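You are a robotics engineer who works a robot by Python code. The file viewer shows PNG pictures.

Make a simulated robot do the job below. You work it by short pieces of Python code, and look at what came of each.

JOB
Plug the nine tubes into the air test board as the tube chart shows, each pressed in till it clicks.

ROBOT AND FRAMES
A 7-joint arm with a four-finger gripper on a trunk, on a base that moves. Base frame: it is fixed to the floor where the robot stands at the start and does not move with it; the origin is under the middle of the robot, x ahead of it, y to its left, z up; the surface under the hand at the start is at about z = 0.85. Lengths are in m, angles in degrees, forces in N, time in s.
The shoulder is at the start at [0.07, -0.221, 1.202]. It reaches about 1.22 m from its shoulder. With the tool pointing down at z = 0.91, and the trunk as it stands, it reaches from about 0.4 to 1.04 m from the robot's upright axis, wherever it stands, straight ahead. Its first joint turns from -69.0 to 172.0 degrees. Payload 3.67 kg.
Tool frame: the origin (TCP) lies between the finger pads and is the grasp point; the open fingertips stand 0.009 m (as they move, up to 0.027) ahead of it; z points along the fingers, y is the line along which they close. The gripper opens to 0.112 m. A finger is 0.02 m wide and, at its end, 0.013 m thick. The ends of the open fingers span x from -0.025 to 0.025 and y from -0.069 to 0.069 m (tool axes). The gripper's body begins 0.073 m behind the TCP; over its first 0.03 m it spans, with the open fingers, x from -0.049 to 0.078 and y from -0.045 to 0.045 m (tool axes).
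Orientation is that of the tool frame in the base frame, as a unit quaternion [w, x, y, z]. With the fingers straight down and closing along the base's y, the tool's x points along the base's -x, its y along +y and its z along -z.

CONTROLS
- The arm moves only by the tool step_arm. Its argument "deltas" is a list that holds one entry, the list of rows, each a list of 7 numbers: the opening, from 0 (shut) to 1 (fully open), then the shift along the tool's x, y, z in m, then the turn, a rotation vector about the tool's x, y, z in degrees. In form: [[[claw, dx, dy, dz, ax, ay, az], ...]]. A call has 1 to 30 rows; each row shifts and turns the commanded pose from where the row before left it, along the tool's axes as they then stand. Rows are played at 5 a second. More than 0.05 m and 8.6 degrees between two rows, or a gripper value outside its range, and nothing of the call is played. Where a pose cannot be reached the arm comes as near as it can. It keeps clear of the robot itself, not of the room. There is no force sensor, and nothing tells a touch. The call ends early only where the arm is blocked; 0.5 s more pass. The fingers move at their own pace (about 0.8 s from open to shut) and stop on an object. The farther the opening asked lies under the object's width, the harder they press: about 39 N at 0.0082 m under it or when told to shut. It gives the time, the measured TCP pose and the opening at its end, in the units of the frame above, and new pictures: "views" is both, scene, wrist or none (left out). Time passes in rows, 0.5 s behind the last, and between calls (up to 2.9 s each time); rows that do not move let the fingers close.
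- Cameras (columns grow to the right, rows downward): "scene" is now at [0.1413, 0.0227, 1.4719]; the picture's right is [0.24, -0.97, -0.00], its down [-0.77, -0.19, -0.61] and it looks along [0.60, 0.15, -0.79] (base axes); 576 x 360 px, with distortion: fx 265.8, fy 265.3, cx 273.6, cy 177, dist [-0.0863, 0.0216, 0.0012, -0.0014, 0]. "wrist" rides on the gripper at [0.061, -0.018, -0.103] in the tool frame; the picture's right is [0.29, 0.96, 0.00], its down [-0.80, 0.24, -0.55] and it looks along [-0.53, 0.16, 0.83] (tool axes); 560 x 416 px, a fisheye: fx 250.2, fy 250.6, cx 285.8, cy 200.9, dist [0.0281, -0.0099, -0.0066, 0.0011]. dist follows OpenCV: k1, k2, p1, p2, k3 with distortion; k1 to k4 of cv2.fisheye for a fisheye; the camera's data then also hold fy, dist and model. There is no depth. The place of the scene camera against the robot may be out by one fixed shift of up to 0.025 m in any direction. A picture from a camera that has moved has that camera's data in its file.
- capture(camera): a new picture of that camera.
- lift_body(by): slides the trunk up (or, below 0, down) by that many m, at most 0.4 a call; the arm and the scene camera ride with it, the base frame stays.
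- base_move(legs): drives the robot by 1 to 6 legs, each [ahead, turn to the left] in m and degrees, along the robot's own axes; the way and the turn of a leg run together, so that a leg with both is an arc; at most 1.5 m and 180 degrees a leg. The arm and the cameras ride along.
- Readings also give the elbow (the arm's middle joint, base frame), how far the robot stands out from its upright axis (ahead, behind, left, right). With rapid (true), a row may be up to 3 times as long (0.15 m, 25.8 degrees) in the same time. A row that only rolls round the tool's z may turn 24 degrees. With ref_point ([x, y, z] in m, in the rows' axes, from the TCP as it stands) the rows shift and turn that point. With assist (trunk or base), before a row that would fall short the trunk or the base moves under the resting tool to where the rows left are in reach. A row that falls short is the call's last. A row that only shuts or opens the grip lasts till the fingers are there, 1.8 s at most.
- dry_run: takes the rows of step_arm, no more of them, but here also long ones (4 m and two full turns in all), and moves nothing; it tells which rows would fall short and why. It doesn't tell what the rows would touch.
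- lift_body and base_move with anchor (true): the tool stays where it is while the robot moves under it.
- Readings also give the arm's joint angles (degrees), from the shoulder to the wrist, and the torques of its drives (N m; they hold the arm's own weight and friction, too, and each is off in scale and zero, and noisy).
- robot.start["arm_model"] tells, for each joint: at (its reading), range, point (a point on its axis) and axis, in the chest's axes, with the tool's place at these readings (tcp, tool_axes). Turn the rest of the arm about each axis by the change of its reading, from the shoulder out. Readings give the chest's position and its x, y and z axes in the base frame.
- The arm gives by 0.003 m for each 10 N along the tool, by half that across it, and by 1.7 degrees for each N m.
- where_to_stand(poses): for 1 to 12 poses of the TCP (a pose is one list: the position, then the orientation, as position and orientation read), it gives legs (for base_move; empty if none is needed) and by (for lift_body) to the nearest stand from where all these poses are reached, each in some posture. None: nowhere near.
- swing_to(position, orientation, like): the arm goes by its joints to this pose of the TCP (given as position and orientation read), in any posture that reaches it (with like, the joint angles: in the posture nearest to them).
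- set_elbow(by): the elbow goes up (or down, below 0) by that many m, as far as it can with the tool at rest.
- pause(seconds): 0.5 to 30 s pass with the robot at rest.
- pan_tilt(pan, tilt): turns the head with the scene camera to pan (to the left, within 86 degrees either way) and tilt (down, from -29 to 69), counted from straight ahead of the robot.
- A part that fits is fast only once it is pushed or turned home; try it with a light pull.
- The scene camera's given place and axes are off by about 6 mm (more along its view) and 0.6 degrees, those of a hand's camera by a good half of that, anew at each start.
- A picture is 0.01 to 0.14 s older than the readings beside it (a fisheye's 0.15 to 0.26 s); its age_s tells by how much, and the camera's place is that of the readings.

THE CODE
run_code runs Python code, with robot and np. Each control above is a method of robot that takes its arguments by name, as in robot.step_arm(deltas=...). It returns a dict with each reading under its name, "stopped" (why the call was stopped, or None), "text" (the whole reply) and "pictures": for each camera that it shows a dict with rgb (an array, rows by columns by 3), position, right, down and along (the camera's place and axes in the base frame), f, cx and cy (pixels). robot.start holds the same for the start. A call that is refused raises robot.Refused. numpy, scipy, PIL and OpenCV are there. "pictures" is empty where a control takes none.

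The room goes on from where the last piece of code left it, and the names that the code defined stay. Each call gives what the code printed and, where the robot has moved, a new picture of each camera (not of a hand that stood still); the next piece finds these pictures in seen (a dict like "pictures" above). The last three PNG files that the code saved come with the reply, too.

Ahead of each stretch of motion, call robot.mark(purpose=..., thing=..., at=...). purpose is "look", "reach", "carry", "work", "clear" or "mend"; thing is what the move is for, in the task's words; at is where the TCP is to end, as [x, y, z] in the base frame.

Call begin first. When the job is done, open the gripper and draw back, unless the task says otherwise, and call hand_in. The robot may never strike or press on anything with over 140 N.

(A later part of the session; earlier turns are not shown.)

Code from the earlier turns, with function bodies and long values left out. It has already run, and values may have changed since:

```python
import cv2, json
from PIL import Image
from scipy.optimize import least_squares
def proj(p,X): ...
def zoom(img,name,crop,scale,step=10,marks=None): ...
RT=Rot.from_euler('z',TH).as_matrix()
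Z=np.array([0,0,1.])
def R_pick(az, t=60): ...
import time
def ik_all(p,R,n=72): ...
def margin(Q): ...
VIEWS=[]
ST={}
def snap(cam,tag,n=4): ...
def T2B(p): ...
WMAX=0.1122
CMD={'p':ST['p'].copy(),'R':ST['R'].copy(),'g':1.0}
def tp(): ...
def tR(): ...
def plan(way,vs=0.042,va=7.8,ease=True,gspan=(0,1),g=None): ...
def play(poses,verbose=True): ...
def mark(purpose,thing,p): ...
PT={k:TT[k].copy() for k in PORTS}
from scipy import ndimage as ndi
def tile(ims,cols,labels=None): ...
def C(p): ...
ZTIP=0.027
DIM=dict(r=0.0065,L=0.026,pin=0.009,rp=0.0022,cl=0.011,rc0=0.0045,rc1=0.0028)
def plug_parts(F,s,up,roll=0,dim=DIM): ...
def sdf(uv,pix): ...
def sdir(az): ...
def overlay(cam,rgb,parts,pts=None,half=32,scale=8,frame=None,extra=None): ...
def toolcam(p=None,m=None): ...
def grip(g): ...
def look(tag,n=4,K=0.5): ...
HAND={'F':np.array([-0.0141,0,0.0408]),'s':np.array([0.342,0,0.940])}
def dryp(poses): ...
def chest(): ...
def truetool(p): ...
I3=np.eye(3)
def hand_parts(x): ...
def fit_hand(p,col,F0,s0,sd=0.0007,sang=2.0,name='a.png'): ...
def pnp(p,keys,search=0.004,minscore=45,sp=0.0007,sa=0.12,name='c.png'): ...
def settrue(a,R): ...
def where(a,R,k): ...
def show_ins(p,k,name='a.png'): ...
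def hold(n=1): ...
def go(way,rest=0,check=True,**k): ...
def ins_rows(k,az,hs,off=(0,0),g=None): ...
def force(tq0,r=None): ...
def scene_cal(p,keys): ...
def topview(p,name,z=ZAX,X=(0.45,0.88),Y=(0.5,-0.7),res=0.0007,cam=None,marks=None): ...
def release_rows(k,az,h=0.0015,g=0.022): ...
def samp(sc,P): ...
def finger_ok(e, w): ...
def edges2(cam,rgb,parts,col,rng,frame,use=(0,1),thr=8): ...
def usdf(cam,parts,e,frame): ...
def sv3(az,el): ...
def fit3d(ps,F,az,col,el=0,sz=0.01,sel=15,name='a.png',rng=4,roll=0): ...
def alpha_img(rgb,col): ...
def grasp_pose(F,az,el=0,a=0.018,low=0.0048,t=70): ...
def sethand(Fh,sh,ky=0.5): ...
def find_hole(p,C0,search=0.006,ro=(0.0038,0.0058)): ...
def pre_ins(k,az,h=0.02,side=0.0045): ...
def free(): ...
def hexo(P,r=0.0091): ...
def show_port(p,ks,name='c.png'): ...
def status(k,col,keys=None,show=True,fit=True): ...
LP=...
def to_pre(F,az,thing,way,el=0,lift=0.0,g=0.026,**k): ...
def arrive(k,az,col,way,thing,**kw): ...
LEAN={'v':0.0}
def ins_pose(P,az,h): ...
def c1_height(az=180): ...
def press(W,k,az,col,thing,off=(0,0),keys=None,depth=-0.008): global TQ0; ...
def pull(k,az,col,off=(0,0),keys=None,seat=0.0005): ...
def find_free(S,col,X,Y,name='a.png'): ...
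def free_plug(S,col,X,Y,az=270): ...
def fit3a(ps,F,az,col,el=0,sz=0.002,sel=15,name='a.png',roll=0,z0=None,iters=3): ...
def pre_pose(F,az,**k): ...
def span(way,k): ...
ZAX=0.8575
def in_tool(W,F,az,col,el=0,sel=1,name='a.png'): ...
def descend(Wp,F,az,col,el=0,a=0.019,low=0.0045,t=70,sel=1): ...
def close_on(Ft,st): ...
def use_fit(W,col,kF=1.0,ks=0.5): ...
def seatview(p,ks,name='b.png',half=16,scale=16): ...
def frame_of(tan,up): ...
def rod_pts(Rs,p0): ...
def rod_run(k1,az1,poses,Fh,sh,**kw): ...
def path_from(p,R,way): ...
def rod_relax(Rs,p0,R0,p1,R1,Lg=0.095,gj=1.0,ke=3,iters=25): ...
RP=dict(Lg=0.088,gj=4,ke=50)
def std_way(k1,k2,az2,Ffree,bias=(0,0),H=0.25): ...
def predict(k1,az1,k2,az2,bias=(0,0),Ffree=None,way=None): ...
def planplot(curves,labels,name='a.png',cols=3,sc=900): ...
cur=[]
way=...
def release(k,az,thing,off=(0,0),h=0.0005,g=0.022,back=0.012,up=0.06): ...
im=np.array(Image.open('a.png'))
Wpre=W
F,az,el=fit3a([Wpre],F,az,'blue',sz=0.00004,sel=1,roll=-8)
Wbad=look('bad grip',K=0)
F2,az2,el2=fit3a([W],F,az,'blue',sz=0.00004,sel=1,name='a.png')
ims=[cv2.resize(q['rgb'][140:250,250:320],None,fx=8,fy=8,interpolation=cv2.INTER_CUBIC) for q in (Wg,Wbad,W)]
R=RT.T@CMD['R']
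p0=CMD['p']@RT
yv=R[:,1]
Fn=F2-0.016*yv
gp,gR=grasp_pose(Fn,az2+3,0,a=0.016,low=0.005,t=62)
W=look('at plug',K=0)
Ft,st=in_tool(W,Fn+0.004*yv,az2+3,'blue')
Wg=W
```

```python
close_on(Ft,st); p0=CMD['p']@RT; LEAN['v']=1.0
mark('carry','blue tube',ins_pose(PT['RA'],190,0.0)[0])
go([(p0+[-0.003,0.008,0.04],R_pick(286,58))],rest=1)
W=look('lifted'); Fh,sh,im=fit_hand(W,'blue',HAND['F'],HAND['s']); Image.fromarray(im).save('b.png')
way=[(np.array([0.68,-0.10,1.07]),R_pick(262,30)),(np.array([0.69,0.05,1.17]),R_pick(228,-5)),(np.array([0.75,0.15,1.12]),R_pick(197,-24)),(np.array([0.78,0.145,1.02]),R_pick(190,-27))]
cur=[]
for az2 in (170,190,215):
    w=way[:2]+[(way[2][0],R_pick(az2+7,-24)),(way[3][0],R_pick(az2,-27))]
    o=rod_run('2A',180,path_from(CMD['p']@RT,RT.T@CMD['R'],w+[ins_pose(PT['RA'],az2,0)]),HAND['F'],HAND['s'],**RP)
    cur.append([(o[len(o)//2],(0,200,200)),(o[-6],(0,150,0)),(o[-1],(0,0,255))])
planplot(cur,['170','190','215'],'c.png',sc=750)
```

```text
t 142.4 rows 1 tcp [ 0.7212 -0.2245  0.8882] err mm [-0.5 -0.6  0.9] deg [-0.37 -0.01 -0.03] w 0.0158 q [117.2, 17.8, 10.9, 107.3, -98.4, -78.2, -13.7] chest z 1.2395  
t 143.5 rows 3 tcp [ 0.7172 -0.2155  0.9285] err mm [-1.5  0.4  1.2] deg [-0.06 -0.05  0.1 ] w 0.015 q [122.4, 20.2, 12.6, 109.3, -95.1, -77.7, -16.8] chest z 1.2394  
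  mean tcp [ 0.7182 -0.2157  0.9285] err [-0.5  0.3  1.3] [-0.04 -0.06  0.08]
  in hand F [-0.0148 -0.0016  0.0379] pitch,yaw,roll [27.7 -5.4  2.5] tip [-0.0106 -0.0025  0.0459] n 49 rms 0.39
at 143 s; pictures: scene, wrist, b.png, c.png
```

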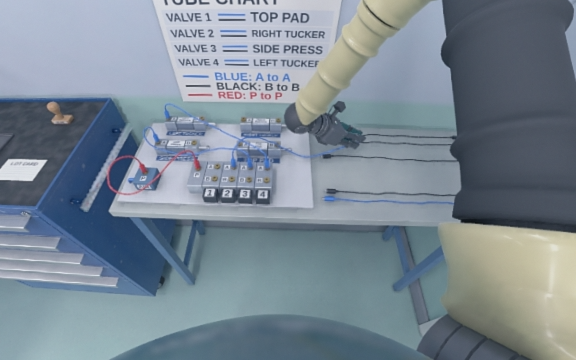

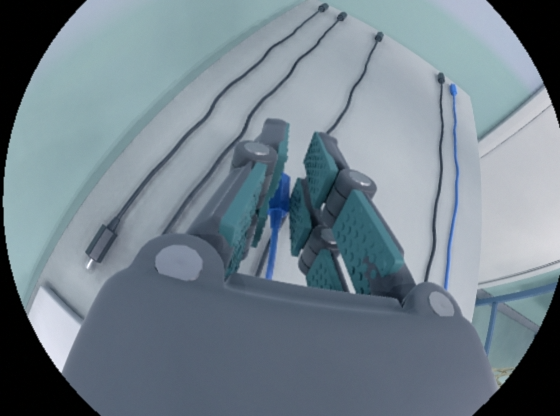

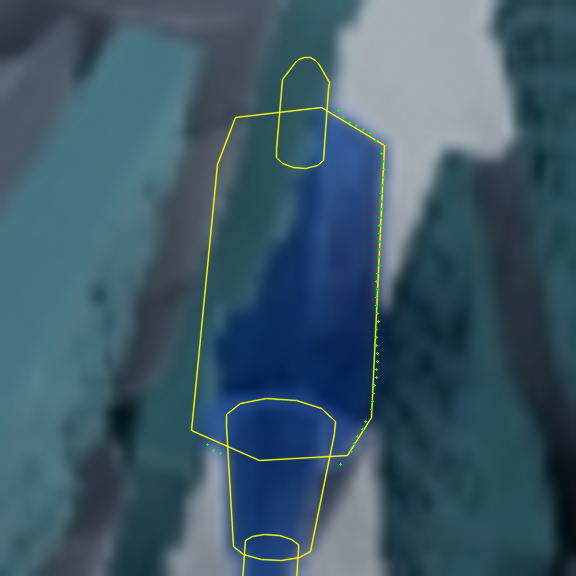

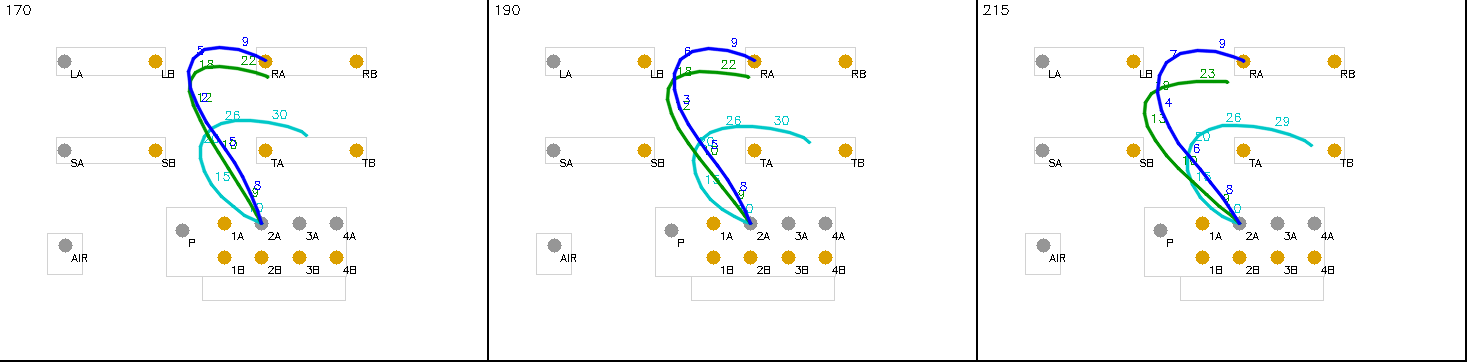

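```python
from scipy.special import erf
def fit_hand_a(p,col,F0,s0,roll0=0,syaw=6,spitch=1.5,name=None):
    cam=toolcam(p); x0=np.r_[F0,np.arctan2(s0[0],s0[2]),np.arcsin(s0[1]),np.radians(roll0)]; x=x0.copy()
    dr=F0-cam['position']; dr/=np.linalg.norm(dr)
    for it in range(3):
        uv=[proj(cam,q) for q in hand_parts(x)[0]]; al=np.concatenate(uv[:2]); lo=al.min(0).astype(int)-6; hi=al.max(0).astype(int)+5
        G=np.stack(np.meshgrid(np.arange(lo[0],hi[0]),np.arange(lo[1],hi[1])),-1).reshape(-1,2)
        d=np.minimum(sdf(uv[0],G),sdf(uv[1],G)); k=(d<3)&(finger_ok(G-[1.0,0],p['w']))
        G=G[k]; d=d[k]; v=alpha_img(p['rgb'],col)[G[:,1],G[:,0]]; fg=np.percentile(v[d<0],35); bg=np.median(v[d>1.5]); v=np.clip((v-bg)/(fg-bg),0,1)
        def f(x):
            uv=[proj(cam,q) for q in hand_parts(x)[0]]; al=0
            for u in uv[:3]: al=np.maximum(al,0.5-0.5*erf(sdf(u,G)/1.414))
            return np.r_[(al-v)/0.3,(x[:3]-x0[:3])@dr/0.00005,(x[3]-x0[3])/np.radians(spitch)*4,(x[4]-x0[4])/np.radians(syaw)*3,(x[5]-x0[5])/np.radians(4)*2]
        s=least_squares(f,x,loss='soft_l1',f_scale=1,x_scale=[1e-3]*3+[.05]*3); x=s.x
    parts,sv=hand_parts(x)
    print('  in hand(a) F',x[:3].round(4),'pitch,yaw,roll',np.degrees(x[3:]).round(1),'tip',(x[:3]+sv*DIM['pin']).round(4))
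    return x[:3],sv,overlay(cam,p['rgb'],parts,None,44,7,frame=I3)
Fa,sa,im=fit_hand_a(W,'blue',Fh,sh,roll0=0); Fb,sb,im2=fit_hand_a(W,'blue',Fh,sh,roll0=-14); Image.fromarray(tile([im,im2],2)).save('b.png')
HAND['F'],HAND['s']=Fa,sa
way=[(np.array([0.68,-0.10,1.07]),R_pick(262,30)),(np.array([0.69,0.05,1.17]),R_pick(226,-5)),(np.array([0.75,0.145,1.12]),R_pick(193,-24)),(np.array([0.78,0.14,1.02]),pre_ins('RA',186)[1])]
W,S=arrive('RA',186,'blue',way,'blue tube',side=0.005)
Fa,sa,im=fit_hand_a(W,'blue',HAND['F'],HAND['s'],roll0=0)
```

```text
in hand(a) F [-0.0151 -0.0014  0.0378] pitch,yaw,roll [27.9 -4.6  1.3] tip [-0.0109 -0.0021  0.0457]
  in hand(a) F [-0.0151 -0.0016  0.0378] pitch,yaw,roll [ 27.9  -5.  -13.5] tip [-0.0109 -0.0024  0.0457]
t 148.5 rows 24 tcp [0.7888 0.1383 0.9552] err mm [-0.3  0.8  0.3] deg [-0.05 -0.05 -0.04] w 0.015 q [130.9, -4.1, 7.4, 101.8, -74.9, -7.7, 92.7] chest z 1.2405  
  mean tcp [0.7892 0.1383 0.9543] err [ 0.1  0.9 -0.6] [-0.07 -0.05 -0.02]
  pnp ['RA', 'RB', 'SB', 'LB'] d [-2.6 -0.8  0.6] [ 0.12 -0.05  0.1 ] max 0.19
  pin off RA: [-2.  -4.6] mm, face height 19.8 mm, lean [-0.9 -0.1] deg
  in hand F [-0.0149 -0.0016  0.0377] pitch,yaw,roll [28.  -5.   3.5] tip [-0.0107 -0.0024  0.0456] n 46 rms 0.37
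  in hand(a) F [-0.0154 -0.0014  0.0376] pitch,yaw,roll [28.  -4.5  0. ] tip [-0.0112 -0.0021  0.0455]
at 149 s; pictures: scene, wrist, a.png, c.png, sc.png
```

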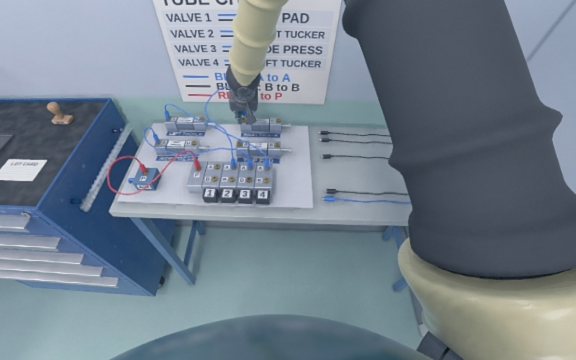

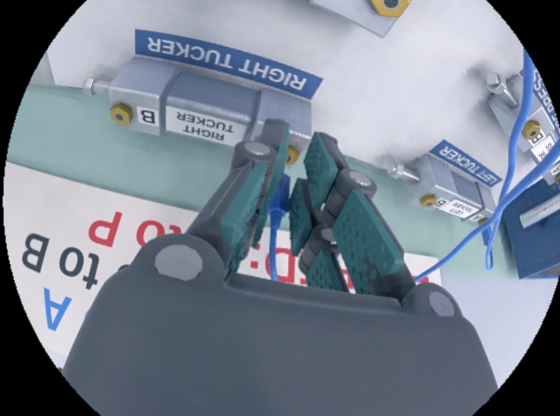

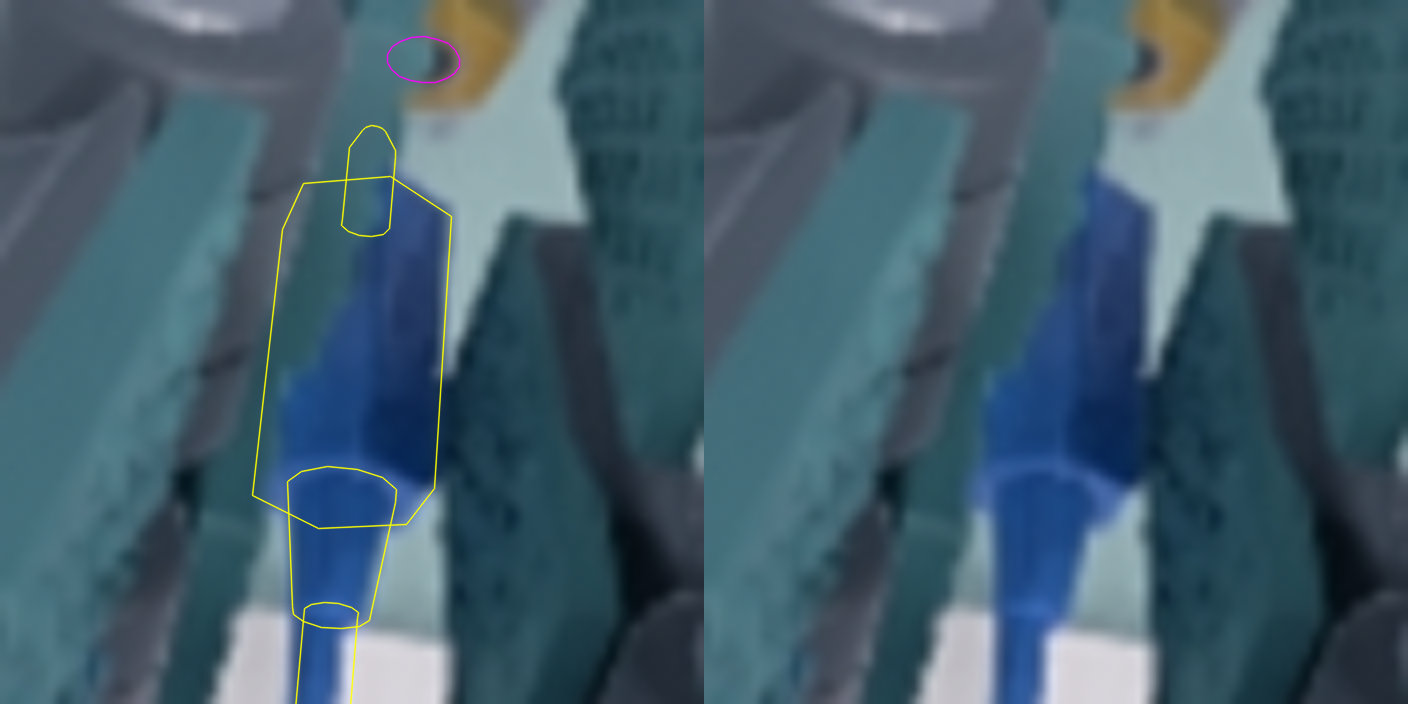

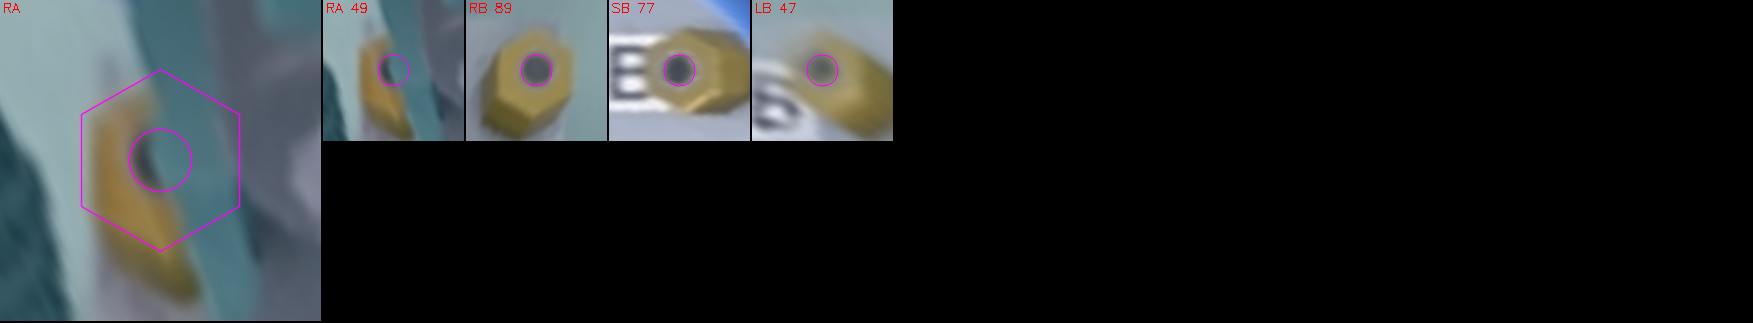

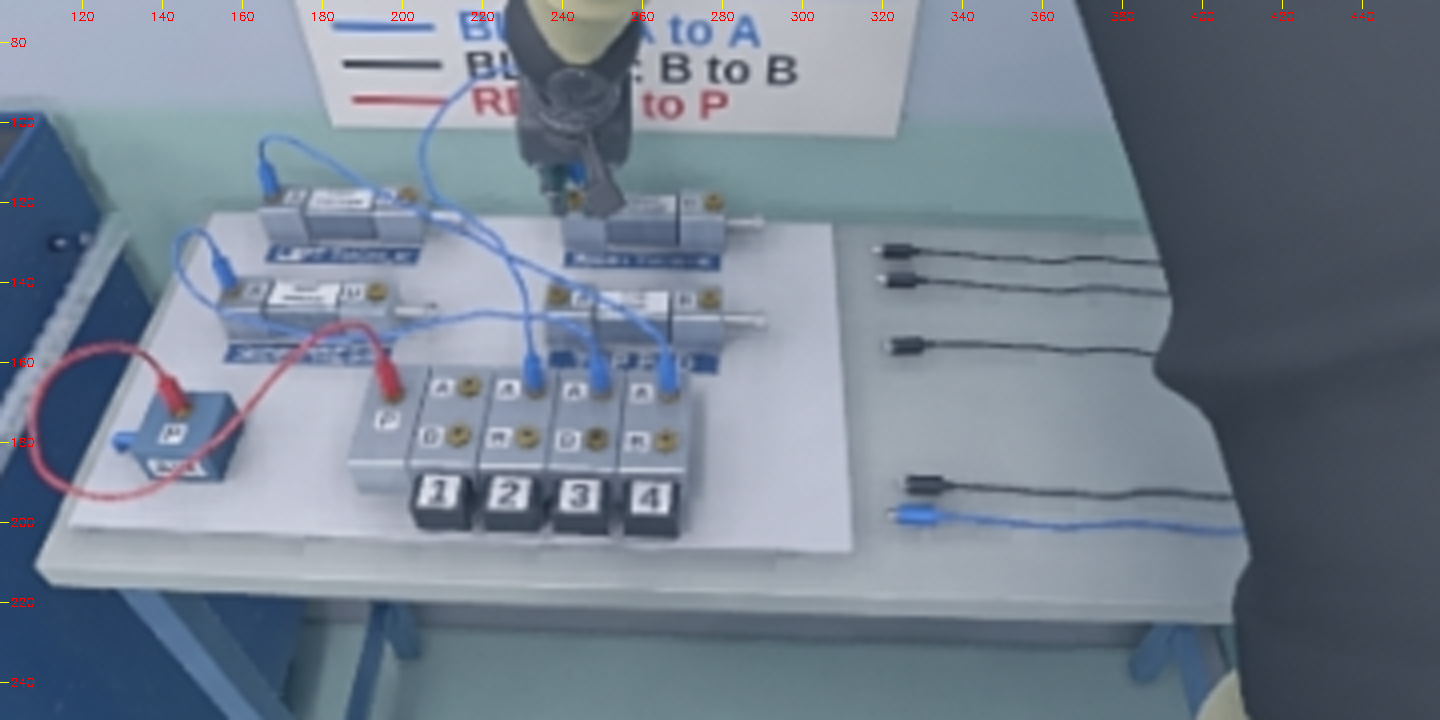

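```python
a,R=pnp(W,['RB','SB','LB'],minscore=40,search=0.006,sp=0.002); 
HAND['F']=np.array([-0.0151,-0.0014,0.0377]); HAND['s']=sa; where(a,R,'RA')
settrue(*truetool(W)); t=dryp(ins_rows('RA',186,[0.015,0.008,-0.008])); print(t); assert t=='every row is in reach'
d=press(W,'RA',186,'blue','blue tube',keys=['RB','SB','LB'])
if d[2]<3: d=pull('RA',186,'blue',seat=d[2]*1e-3,keys=['RB','SB','LB'])
```

```text
pnp ['RB', 'SB', 'LB'] d [-2.9 -0.2  0.7] [ 0.04 -0.1   0.02] max 0.09
  pin off RA: [-2.2 -4.3] mm, face height 20.0 mm, lean [-1. -0.] deg
every row is in reach
t 150.8 rows 11 tcp [0.7917 0.1436 0.9346] err mm [3.2 1.  7.5] deg [ 0.06 -1.13  0.1 ] w 0.015 q [129.3, -11.5, 1.3, 100.9, -74.0, -0.5, 97.7] chest z 1.2411  
  mean tcp [0.7919 0.1431 0.9346] err [3.4 0.6 7.5] [ 0.09 -1.04  0.02]
  pnp ['RB'] d [-1.3 -2.1 -0.1] [-0.01  0.01 -0.03] max 0.01
  >> face off RA: [ 2.7 -1.5 -0.1] mm  force 15.5
t 151.9 rows 5 tcp [0.7906 0.1429 0.9354] err mm [ 2.1  0.4 -3.2] deg [ 0.05 -0.02  0.07] w 0.015 q [129.3, -6.9, 5.1, 100.7, -74.3, -5.0, 94.3] chest z 1.2403  
  mean tcp [0.7915 0.1432 0.9352] err [ 3.   0.6 -3.4] [ 0.08 -0.    0.05]
  pnp ['RB'] d [-1.  -1.9  0.2] [-0.02  0.   -0.02] max 0.01
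  >> face off RA: [ 2.1 -1.3  0.3] mm  force -0.8
at 152 s; pictures: scene, wrist, c.png, a.png
```

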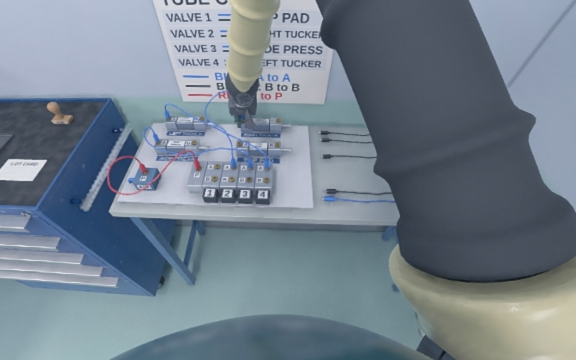

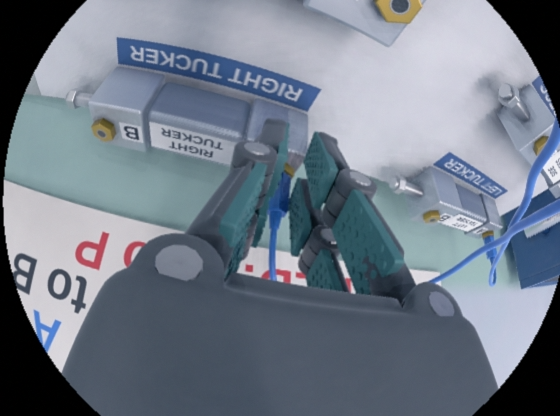

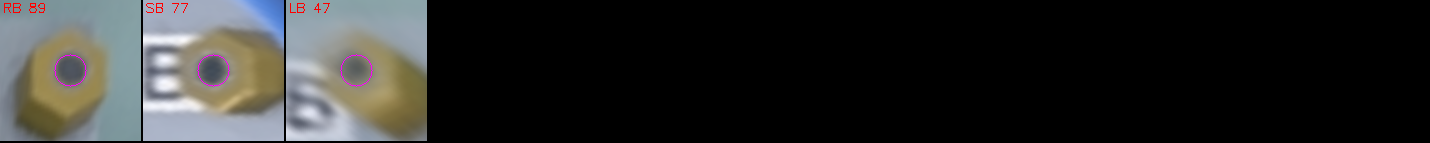

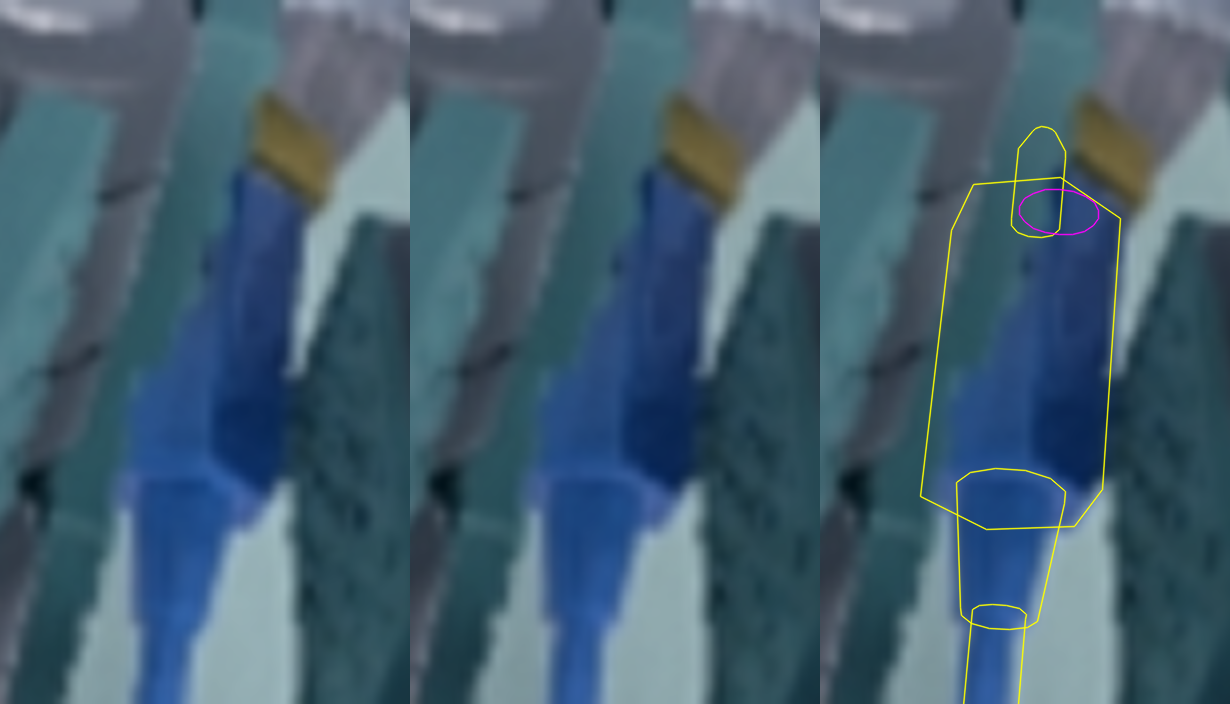

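```python
w0=release('RA',186,'blue tube',h=0.0005,back=0.008,up=0.075)
F=np.array([*LP['k1'],ZAX])
W,S=to_pre(F+[0.002,0,0],90,'black tube',[w0,(np.array([0.70,0.09,1.08]),R_pick(168,-8)),(np.array([0.60,-0.05,1.06]),R_pick(128,30)),(np.array([0.562,-0.165,0.97]),R_pick(98,60))],g=0.025)
a,R=pnp(W,['4B','TB','3B','2B'],minscore=14,sp=0.001)
F,az,el=fit3a([W],F,90,'black',sz=0.00004,sel=1); Wpre=W
zoom(S['rgb'],'sc.png',(100,70,460,250),4,20)
```

```text
t 152.7 rows 1 tcp [0.7897 0.1418 0.9352] err mm [ 1.2 -0.7 -0.4] deg [0.07 0.08 0.08] w 0.0215 q [129.2, -7.2, 4.9, 100.8, -74.2, -4.6, 94.5] chest z 1.2418  
t 157.6 rows 23 tcp [ 0.5589 -0.1876  0.911 ] err mm [ 0.9  1.4 -0.7] deg [ 0.28 -0.07 -0.03] w 0.0238 q [162.8, 84.2, -19.0, 117.3, -1.9, -39.2, 59.1] chest z 1.2385  
  mean tcp [ 0.559  -0.1868  0.9111] err [ 1.   2.2 -0.6] [ 0.28  0.   -0.05]
  pnp ['4B'] d [-0.2 -0.  -0.1] [-0.01  0.01  0.02] max 0.01
  plug black [ 0.5592 -0.1329  0.8575] az,el,roll [91.4  0.2 -7.7] rms 0.291
at 158 s; pictures: scene, wrist, c.png, a.png, sc.png
```

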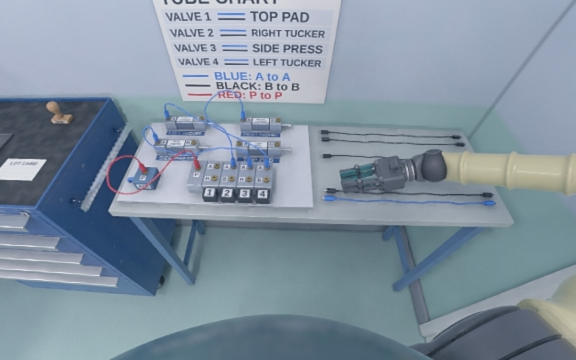

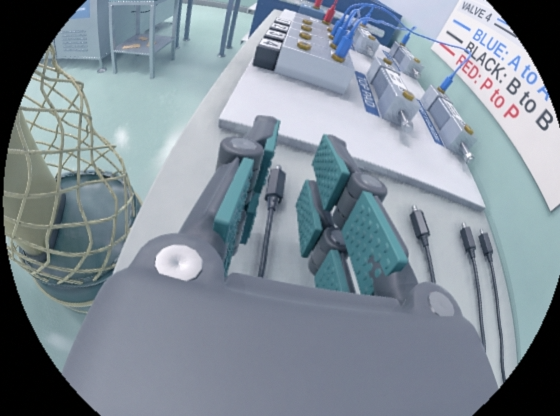

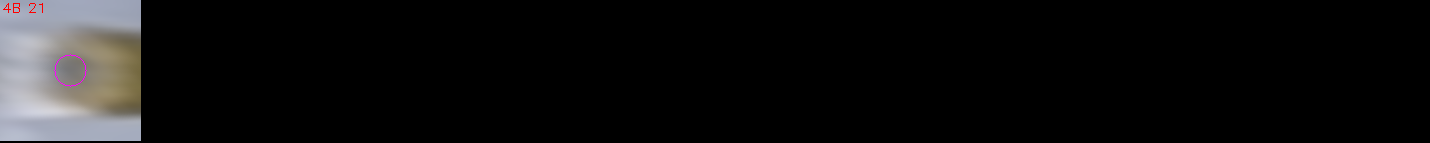

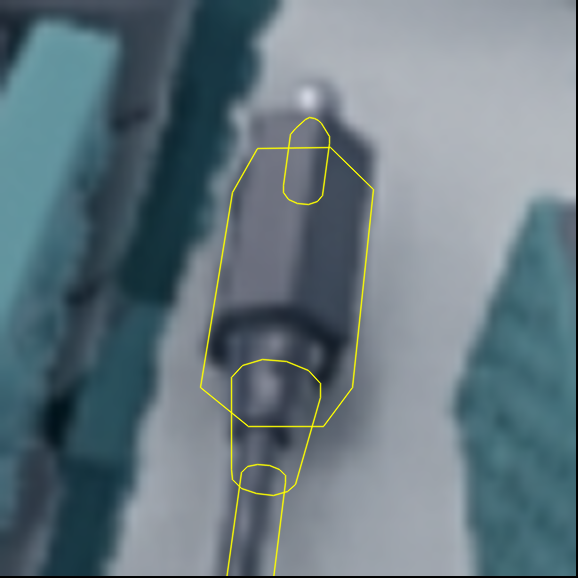

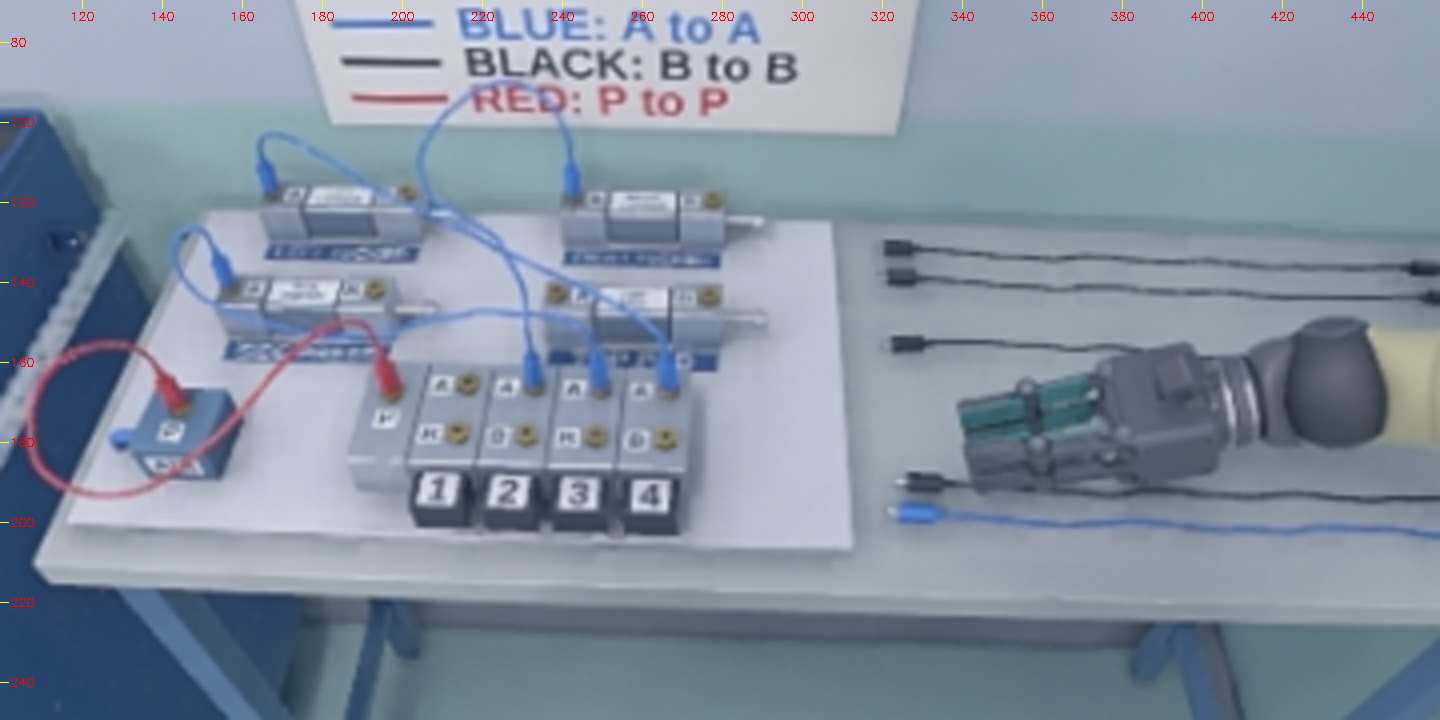

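```python
from scipy.optimize import minimize
def model_edges(cam,parts,frame):
    B=parts[0]@frame.T; c=cam['position']; ctr=B.mean(0); segs=[]
    vis=[(( (B[i]+B[(i+1)%6]+B[6+i]+B[6+(i+1)%6])/4-ctr)@(c-(B[i]+B[(i+1)%6]+B[6+i]+B[6+(i+1)%6])/4))>0 for i in range(6)]
    vf=(B[:6].mean(0)-ctr)@(c-B[:6].mean(0))>0; vr=(B[6:].mean(0)-ctr)@(c-B[6:].mean(0))>0
    for i in range(6):
        j=(i+1)%6
        if vis[i] or vis[i-1]: segs.append((B[i],B[6+i],14,1.0 if vis[i]!=vis[i-1] else 0.5,False))
        if vis[i] or vf: segs.append((B[i],B[j],6,1.0,False))
        if vis[i] or vr: segs.append((B[6+i],B[6+j],6,1.0 if vis[i] else 0.6,not vis[i]))
    for q,n,fr,w in ((parts[1]@frame.T,7,1.0,0.8),(parts[2]@frame.T,5,0.5,0.6)):
        a,b=q[:12].mean(0),q[12:].mean(0); l=np.cross(b-a,c-a); l/=np.linalg.norm(l); ra,rb=np.linalg.norm(q[0]-a),np.linalg.norm(q[12]-b)
        for sg in (1,-1): segs.append((a+sg*ra*l,a+sg*ra*l+fr*(b+sg*rb*l-a-sg*ra*l),n,w,False))
    E=proj(cam,np.array([s[k] for s in segs for k in (0,1)])).reshape(-1,2,2); P=[];N=[];Wt=[];Oc=[]
    for (a,b),s in zip(E,segs):
        u=(np.arange(s[2])+.5)/s[2]; t=(b-a)/(np.linalg.norm(b-a)+1e-9); P.append(a+np.outer(u,b-a)); N.append(np.tile([t[1],-t[0]],(s[2],1))); Wt.append(np.full(s[2],s[3])); Oc.append(np.full(s[2],s[4]))
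    P,N,Wt,Oc=map(np.concatenate,(P,N,Wt,Oc))
    if Oc.any(): Wt=Wt*~(Oc&(sdf(proj(cam,parts[1]@frame.T),P)<0.5))
    return P,N,Wt
def grads(rgb,sig):
    f=np.log(rgb.astype(np.float32).mean(-1)+15)*100
    return ndi.gaussian_filter(f,sig,order=(0,1)),ndi.gaussian_filter(f,sig,order=(1,0))
def escore(G,P,N,Wt,w,sat=12):
    ok=finger_ok(P-[0.8,0],w)|(P[:,0]<170)|(P[:,1]<105)
    g=np.abs(ndi.map_coordinates(G[0],[P[:,1],P[:,0]],order=1)*N[:,0]+ndi.map_coordinates(G[1],[P[:,1],P[:,0]],order=1)*N[:,1])
    return (Wt*np.where(ok,np.tanh(g/sat),0.45)).sum()
def edge_fit(p,cam,frame,mk,x0,sd,grid=7):
    """x[0:2] shift the picture; sd: priors (0 = free)"""
    G=grads(p['rgb'],0.7); P,N,Wt=model_edges(cam,mk(x0),frame); best=max(((escore(G,P+[du,dv],N,Wt,p['w']),du,dv) for du in np.arange(-grid,grid+.1,1) for dv in np.arange(-grid,grid+.1,1)))
    J=np.array([(proj(cam,mk(x0+np.eye(len(x0))[i]*1e-3)[0]@frame.T).mean(0)-proj(cam,mk(x0)[0]@frame.T).mean(0))/1e-3 for i in (0,1)]).T
    x=x0.copy(); x[:2]+=np.linalg.solve(J,best[1:]); sc=np.r_[1e-3,1e-3,np.full(len(x0)-2,0.05)]; sd=np.array(sd)
    f=lambda u:-escore(G,*model_edges(cam,mk(u*sc),frame),p['w'])+0.5*(((u*sc-x0)[2:]/sd)**2).sum()
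    r=min((minimize(f,x/sc+np.r_[0,0,d0,np.zeros(len(x0)-3)],method='Nelder-Mead',options=dict(initial_simplex=None if False else (x/sc+np.r_[0,0,d0,np.zeros(len(x0)-3)])+np.r_[np.zeros((1,len(x0))),np.eye(len(x0))*0.5],xatol=0.02,fatol=0.02,maxfev=500)) for d0 in (-1,0,1)),key=lambda r:r.fun)
    return r.x*sc,-r.fun
def fit_table_e(p,F,az,name='a.png',roll=0,grid=7):
    cam=C(p); z=F[2]; mk=lambda x:plug_parts(np.array([x[0],x[1],z]),sv3(x[2],0),Z,x[3])
    x,s=edge_fit(p,cam,RT,mk,np.r_[F[:2],np.radians(az),np.radians(roll)],np.radians([8,5]),grid)
    print('  plug(e)',x[:2].round(4),'az,roll',np.degrees(x[2:]).round(1),'score',round(s,1)); im=overlay(cam,p['rgb'],mk(x),model_edges(cam,mk(x),RT)[0],36,8)
    if name: Image.fromarray(im).save(name)
    return np.array([x[0],x[1],z]),np.degrees(x[2])%360,im
def fit_hand_e(p,F0,s0,grid=3):
    cam=toolcam(p); dr=F0-cam['position']; dr/=np.linalg.norm(dr); e1=np.cross([0,1.,0],dr); e1/=np.linalg.norm(e1); e2=np.cross(dr,e1)
    full=lambda x:np.r_[F0+x[0]*e1+x[1]*e2,x[3],x[2],x[4]]; mk=lambda x:hand_parts(full(x))[0]
    x,s=edge_fit(p,cam,I3,mk,np.r_[0,0,np.arcsin(s0[1]),np.arctan2(s0[0],s0[2]),0],np.radians([3,0.7,5]),grid); y=full(x); parts,sv=hand_parts(y)
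    print('  in hand(e) F',y[:3].round(4),'pitch,yaw,roll',np.degrees(y[3:]).round(1),'tip',(y[:3]+sv*DIM['pin']).round(4),'score',round(s,1))
    return y[:3],sv,overlay(cam,p['rgb'],parts,model_edges(cam,parts,I3)[0],36,8,frame=I3)
t0=time.time()
F,az,im=fit_table_e(Wpre,np.array([0.559,-0.128,ZAX]),91)
pb3=[v for v in VIEWS if v['tag']=='pre blue tube' and v['cam']=='wrist'][2]; _,_,im2=fit_table_e(pb3,np.array([0.664,-0.112,ZAX]),90)
p3=[v for v in VIEWS if v['tag']=='pre 3A' and v['cam']=='wrist'][0]; _,_,im3=fit_hand_e(p3,np.array([-0.0149,0,0.042]),np.array([0.342,0,0.94]))
Image.fromarray(tile([im,im2,im3],3)).save('a.png'); print(time.time()-t0)
```

```text
plug(e) [ 0.5588 -0.1287] az,roll [90.3  0.6] score 79.8
  plug(e) [ 0.6661 -0.1115] az,roll [88.3  4.4] score 46.9
  in hand(e) F [-0.0161 -0.      0.0414] pitch,yaw,roll [20.3  0.7  0.5] tip [-0.013   0.0001  0.0498] score 58.2
5.197570085525513
at 158 s; pictures: a.png
```

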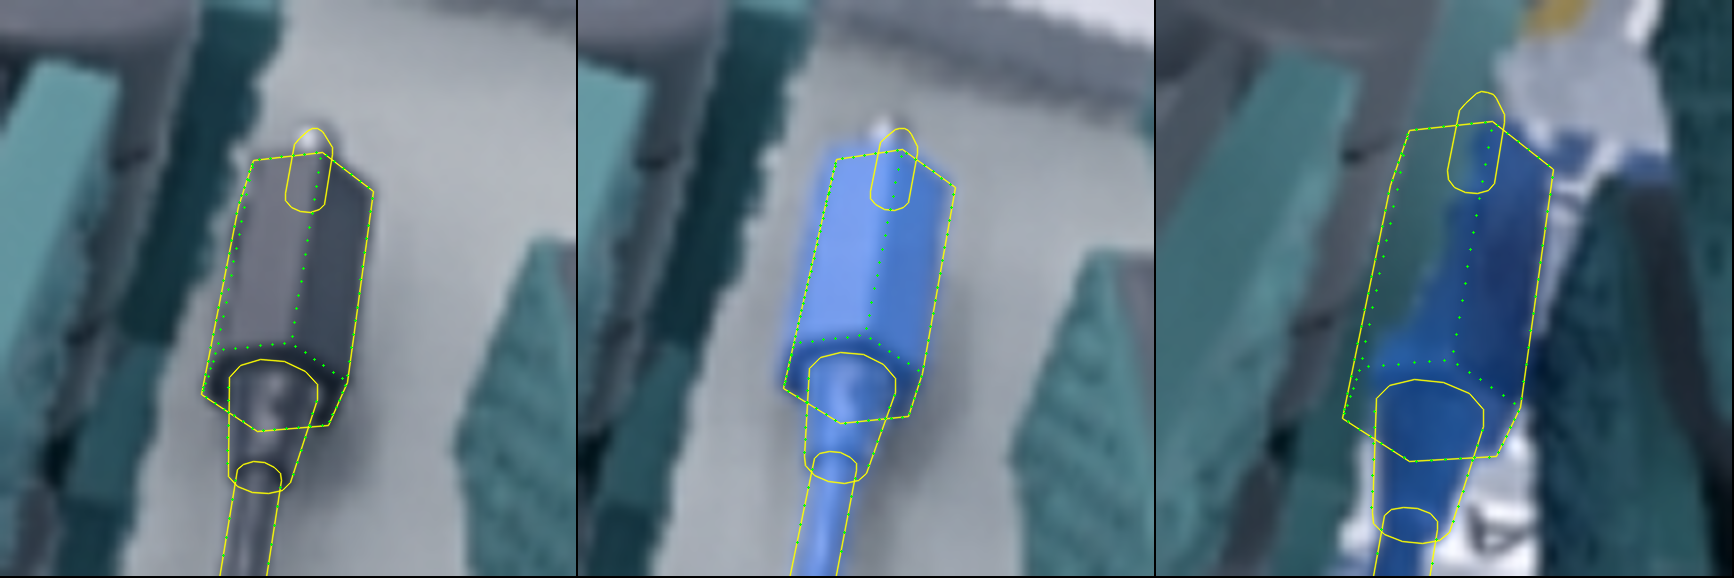

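```python
_in_tool_a=in_tool
def in_tool(W,F,az,col,el=0,sel=1,name='a.png'):
    if col!='black': return _in_tool_a(W,F,az,col,el,sel,name)
    F3,az3,im=fit_table_e(W,F,az,name='g.png',grid=6); F3=F3+0.0003*sdir(az3)
    ta,tRr=truetool(W); Ft=tRr.T@(F3-ta); st=tRr.T@sdir(az3)
    print('  F in tool',Ft.round(4),'s',st.round(3),'C0 z',(ta+tRr@[-0.025,0,ZTIP])[2].round(4)); return Ft,st
def arrive(k,az,col,way,thing,keys=None,**kw):
    mark('carry',thing,ins_pose(PT[k],az,0.0)[0])
    go(way+[pre_ins(k,az,**kw)],rest=2)
    W=look('pre '+k); S=snap('scene','pre '+k)
    a,R=pnp(W,keys or [q for q in free() if q!=k],minscore=42,search=0.006,sp=0.002); where(a,R,k)
    Fh,sh,im3=fit_hand_e(W,HAND['F'],HAND['s']) if col=='black' else fit_hand(W,col,HAND['F'],HAND['s']); W['fit']=(Fh,sh)
    show_ins(W,k); im=np.array(Image.open('a.png')); im3=cv2.copyMakeBorder(im3,64,64,0,0,0); Image.fromarray(np.concatenate([im[:,100:604],im[:,804:1308],im3],1)).save('a.png')
    im=np.array(Image.open('c.png')); show_port(W,[k]); im2=np.array(Image.open('c.png'))
    out=np.zeros((max(im.shape[0],im2.shape[0]),im.shape[1]+im2.shape[1],3),np.uint8); out[:im2.shape[0],:im2.shape[1]]=im2; out[:im.shape[0],im2.shape[1]:]=im; Image.fromarray(out).save('c.png')
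    zoom(S['rgb'],'sc.png',(100,70,460,250),4,20)
    return W,S
Wg,Ft,st=descend(Wpre,F+[0.001,0,0],az,'black',a=0.0175,low=0.0047)
HAND['F']=Ft*[1,0,1]; HAND['s']=st*[1,0,1]; LEAN['v']=1.0; p0=CMD['p']@RT
way=[(p0+[0.002,0.004,0.035],R_pick(92,66)),(np.array([0.555,-0.07,0.975]),R_pick(120,32)),(np.array([0.535,0.04,0.995]),R_pick(163,-6)),(np.array([0.53,0.095,0.98]),R_pick(179,-17))]
print(dryp(plan(way+[pre_ins('3B',180)])+ins_rows('3B',180,[0,-0.008])))
```

```text
t 159.2 rows 5 tcp [ 0.5612 -0.1645  0.8853] err mm [ 1.2 -1.5 -0.2] deg [-0.2   0.03  0.31] w 0.0219 q [161.7, 97.7, -10.7, 116.3, -26.4, -40.1, 79.3] chest z 1.2398  
  mean tcp [ 0.5612 -0.164   0.8854] err [ 1.2 -1.  -0.1] [-0.23  0.08  0.3 ]
  plug(e) [ 0.5592 -0.128 ] az,roll [88.6  3.1] score 76.1
  F in tool [-0.0137 -0.0009  0.0433] s [0.346 0.034 0.938] C0 z 0.8526
would fall short: row 3 (row 3: joint 1 at its end (1 is at the shoulder); short by 0.005 m and 2.0 degrees; another posture of the arm reaches the last pose; with assist the robot looks for a place from which the rows are in reach)
at 159 s; pictures: scene, wrist, g.png
```

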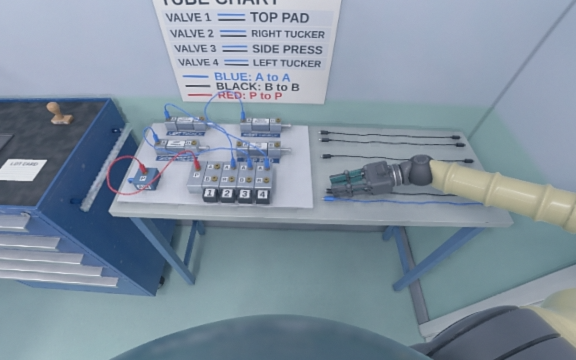

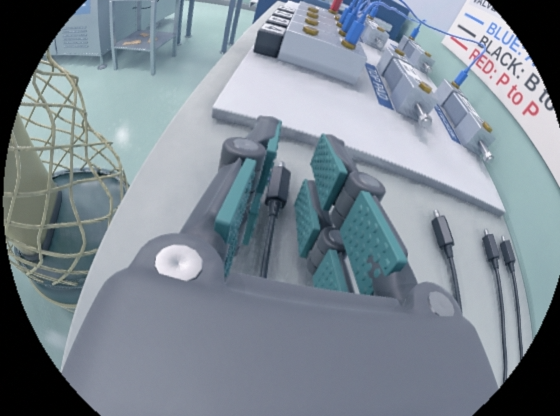

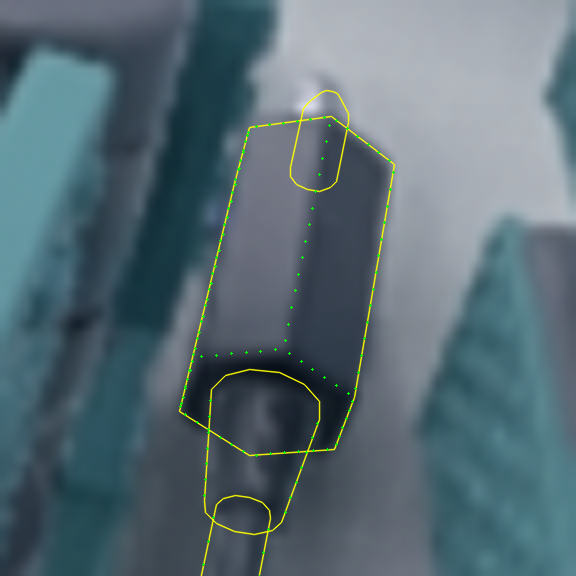

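```python
print(np.array(ST['r']['elbow'])@RT, ST['r']['joint angles'])
def swivels(p,R,n=72,near=None):
    c,Rc=chest(); Q,E=ik_all(Rc.T@(T2B(p)-c),Rc.T@RT@R,n); ok=(margin(Q).min(1)>0)&(Q[:,5]<0)
    for q,e in zip(Q[ok],E[ok]): print('   ',np.degrees(q).round(0),((Rc@e+c)@RT).round(2))
swivels(tp(),tR()); print(); swivels(*way[0])
```

```text
[ 0.24101201 -0.67150198  1.1598    ] [161.7, 97.7, -10.7, 116.3, -26.4, -40.1, 79.3]
    [ 100.   -3.  -45.  116.   94. -115.   -6.] [ 0.57 -0.03  1.3 ]
    [ 103.    0.  -42.  116.   92. -111.   -6.] [ 0.57 -0.06  1.33]
    [ 105.    4.  -39.  116.   89. -106.   -6.] [ 0.58 -0.09  1.35]
    [ 108.    7.  -36.  116.   87. -102.   -6.] [ 0.58 -0.12  1.37]
    [110.  10. -34. 116.  85. -97.  -6.] [ 0.57 -0.15  1.39]
    [113.  14. -31. 116.  82. -93.  -5.] [ 0.57 -0.18  1.4 ]
    [115.  17. -29. 116.  80. -89.  -5.] [ 0.57 -0.21  1.42]
    [117.  21. -27. 116.  78. -84.  -4.] [ 0.56 -0.24  1.43]
    [119.  24. -25. 116.  75. -80.  -3.] [ 0.55 -0.28  1.43]
    [120.  28. -23. 116.  72. -76.  -2.] [ 0.54 -0.31  1.44]
    [122.  32. -21. 116.  70. -72.  -0.] [ 0.53 -0.34  1.44]
    [124.  36. -19. 116.  67. -68.   2.] [ 0.52 -0.38  1.44]
    [125.  40. -17. 116.  63. -64.   4.] [ 0.5  -0.41  1.44]
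    [127.  44. -15. 116.  60. -60.   6.] [ 0.49 -0.44  1.43]
    [128.  48. -13. 116.  56. -56.   9.] [ 0.47 -0.47  1.42]
    [130.  52. -11. 116.  52. -53.  12.] [ 0.45 -0.5   1.41]
    [131.  56.  -9. 116.  47. -49.  16.] [ 0.44 -0.53  1.4 ]
    [132.  60.  -7. 116.  42. -46.  20.] [ 0.42 -0.55  1.38]
    [133.  64.  -5. 116.  36. -43.  25.] [ 0.4  -0.57  1.37]
    [133.  68.  -3. 116.  29. -41.  30.] [ 0.38 -0.6   1.35]
    [134.  72.  -0. 116.  22. -39.  37.] [ 0.36 -0.61  1.32]
    [133.  76.   3. 116.  15. -38.  43.] [ 0.34 -0.63  1.3 ]
    [132.  80.   8. 116.   7. -37.  50.] [ 0.32 -0.64  1.27]
    [125.  84.  17. 116.  -2. -37.  58.] [ 0.3  -0.66  1.25]
    [ 93.  88.  52. 116. -10. -37.  65.] [ 0.28 -0.66  1.22]
    [  2.  87. 146. 116. -18. -38.  72.] [ 0.26 -0.67  1.19]
    [   2.    9. -146.  116.  -93. -112.  118.] [ 0.15 -0.27  0.73]
    [164.  97. -13. 116. -25. -40.  78.] [ 0.24 -0.67  1.16]
    [159. 101.  -6. 116. -32. -42.  84.] [ 0.23 -0.67  1.13]
    [158. 105.  -2. 116. -38. -45.  89.] [ 0.21 -0.67  1.1 ]
    [158. 109.   1. 116. -44. -47.  94.] [ 0.19 -0.66  1.07]
    [158. 113.   4. 116. -49. -51.  98.] [ 0.18 -0.65  1.04]
    [159. 117.   6. 116. -53. -54. 102.] [ 0.17 -0.64  1.01]
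    [160. 121.   8. 116. -58. -58. 105.] [ 0.16 -0.63  0.98]
    [161. 126.  10. 116. -61. -61. 107.] [ 0.15 -0.61  0.95]
    [163. 130.  12. 116. -65. -65. 109.] [ 0.14 -0.59  0.92]
    [164. 134.  13. 116. -68. -69. 111.] [ 0.13 -0.57  0.89]
    [165. 137.  15. 116. -71. -73. 113.] [ 0.12 -0.55  0.87]
    [167. 141.  17. 116. -73. -78. 114.] [ 0.12 -0.52  0.84]
    [168. 145.  19. 116. -76. -82. 116.] [ 0.12 -0.49  0.82]

    [ 103.   -7.  -48.  119.   93. -115.   -5.] [ 0.55 -0.    1.33]
    [ 106.   -4.  -45.  119.   91. -110.   -5.] [ 0.56 -0.03  1.36]
    [ 109.   -1.  -42.  119.   89. -106.   -5.] [ 0.56 -0.05  1.38]
    [ 111.    2.  -40.  119.   86. -101.   -5.] [ 0.56 -0.08  1.4 ]
    [114.   6. -37. 119.  84. -97.  -4.] [ 0.56 -0.11  1.42]
    [116.   9. -35. 119.  82. -93.  -4.] [ 0.56 -0.14  1.44]
    [119.  12. -32. 119.  80. -88.  -3.] [ 0.55 -0.17  1.45]
    [121.  16. -30. 119.  77. -84.  -2.] [ 0.54 -0.21  1.47]
    [123.  20. -28. 119.  75. -80.  -1.] [ 0.54 -0.24  1.48]
    [125.  23. -26. 119.  72. -75.   0.] [ 0.53 -0.27  1.48]
    [127.  27. -24. 119.  70. -71.   2.] [ 0.52 -0.31  1.49]
    [129.  31. -22. 119.  67. -67.   4.] [ 0.51 -0.34  1.49]
    [131.  35. -20. 119.  64. -63.   6.] [ 0.49 -0.38  1.49]
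    [132.  39. -18. 119.  60. -59.   8.] [ 0.48 -0.41  1.48]
    [134.  43. -17. 119.  56. -55.  11.] [ 0.47 -0.44  1.47]
    [135.  47. -15. 119.  52. -52.  14.] [ 0.45 -0.47  1.46]
    [137.  51. -13. 119.  47. -48.  18.] [ 0.43 -0.5   1.45]
    [138.  55. -12. 119.  42. -45.  22.] [ 0.42 -0.53  1.44]
    [140.  59. -10. 119.  36. -42.  27.] [ 0.4  -0.55  1.42]
    [141.  63.  -8. 119.  30. -40.  33.] [ 0.38 -0.58  1.4 ]
    [143.  67.  -7. 119.  22. -38.  39.] [ 0.36 -0.6   1.38]
    [144.  71.  -5. 119.  15. -36.  46.] [ 0.34 -0.62  1.35]
    [145.  75.  -3. 119.   6. -36.  54.] [ 0.33 -0.63  1.32]
    [146.  79.  -1. 119.  -2. -35.  61.] [ 0.31 -0.65  1.3 ]
    [146.  84.   1. 119. -11. -36.  69.] [ 0.29 -0.66  1.27]
    [141.  88.   9. 119. -19. -37.  76.] [ 0.27 -0.67  1.24]
    [164.  92. -11. 119. -26. -39.  83.] [ 0.26 -0.67  1.21]
    [157.  96.  -2. 119. -33. -41.  89.] [ 0.24 -0.67  1.17]
    [157. 100.   1. 119. -39. -44.  94.] [ 0.23 -0.67  1.14]
    [158. 104.   3. 119. -45. -47.  99.] [ 0.21 -0.67  1.11]
    [159. 109.   5. 119. -50. -50. 103.] [ 0.2  -0.66  1.08]
    [160. 113.   7. 119. -54. -53. 106.] [ 0.19 -0.65  1.04]
    [161. 117.   8. 119. -58. -57. 109.] [ 0.18 -0.64  1.01]
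    [163. 121.  10. 119. -62. -61. 112.] [ 0.17 -0.63  0.98]
    [164. 125.  12. 119. -65. -65. 114.] [ 0.16 -0.61  0.95]
    [166. 129.  13. 119. -68. -69. 116.] [ 0.15 -0.59  0.92]
    [167. 133.  15. 119. -71. -73. 118.] [ 0.15 -0.57  0.89]
    [169. 137.  16. 119. -74. -78. 119.] [ 0.15 -0.54  0.87]
at 159 s; pictures: none, as the robot has not moved
```

```python
tail=[(np.array([0.535,0.04,0.995]),R_pick(163,-6)),(np.array([0.53,0.095,0.98]),R_pick(179,-17))]
for nm,w in (('steeper',[(p0+[0.002,0.004,0.03],R_pick(92,58)),(np.array([0.555,-0.09,0.975]),R_pick(112,30))]),
             ('steeper2',[(p0+[0.0,0.0,0.05],R_pick(90,55)),(np.array([0.555,-0.10,0.985]),R_pick(110,28))]),
             ('up',[(p0+[0.0,0.0,0.09],R_pick(90,66)),(np.array([0.555,-0.07,1.0]),R_pick(120,32))]),
             ('fwd',[(p0+[0.0,0.03,0.035],R_pick(90,66)),(np.array([0.555,-0.05,0.975]),R_pick(115,35))]),
             ('yaw-',[(p0+[-0.005,0.004,0.035],R_pick(85,62)),(np.array([0.55,-0.08,0.98]),R_pick(110,30))]),
             ('yaw+',[(p0+[0.005,0.004,0.035],R_pick(102,66)),(np.array([0.56,-0.07,0.975]),R_pick(130,35))])):
    print(nm,dryp(plan(w+tail+[pre_ins('3B',180)])+ins_rows('3B',180,[0,-0.008])))
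```

```text
steeper every row is in reach
steeper2 every row is in reach
up every row is in reach
fwd would fall short: row 3, 4, 5, 6, 7, 8, 9, 10, 11, 12, 13, 14, 15, 16, 17, 18, 19, 20, 21 (row 3: joint 1 at its end (1 is at the shoulder); short by 0.013 m and 4.0 degrees; another posture of the arm reaches the last pose; with assist the robot looks for a place from which the rows are in reach)
yaw- every row is in reach
yaw+ would fall short: row 3, 4, 5, 6, 7, 8, 9, 10, 11, 12, 13, 14, 15, 16, 17, 18, 19, 20 (row 3: joint 1 at its end (1 is at the shoulder); short by 0.014 m and 7.0 degrees; another posture of the arm reaches the last pose; with assist the robot looks for a place from which the rows are in reach)
at 159 s; pictures: scene, wrist
```

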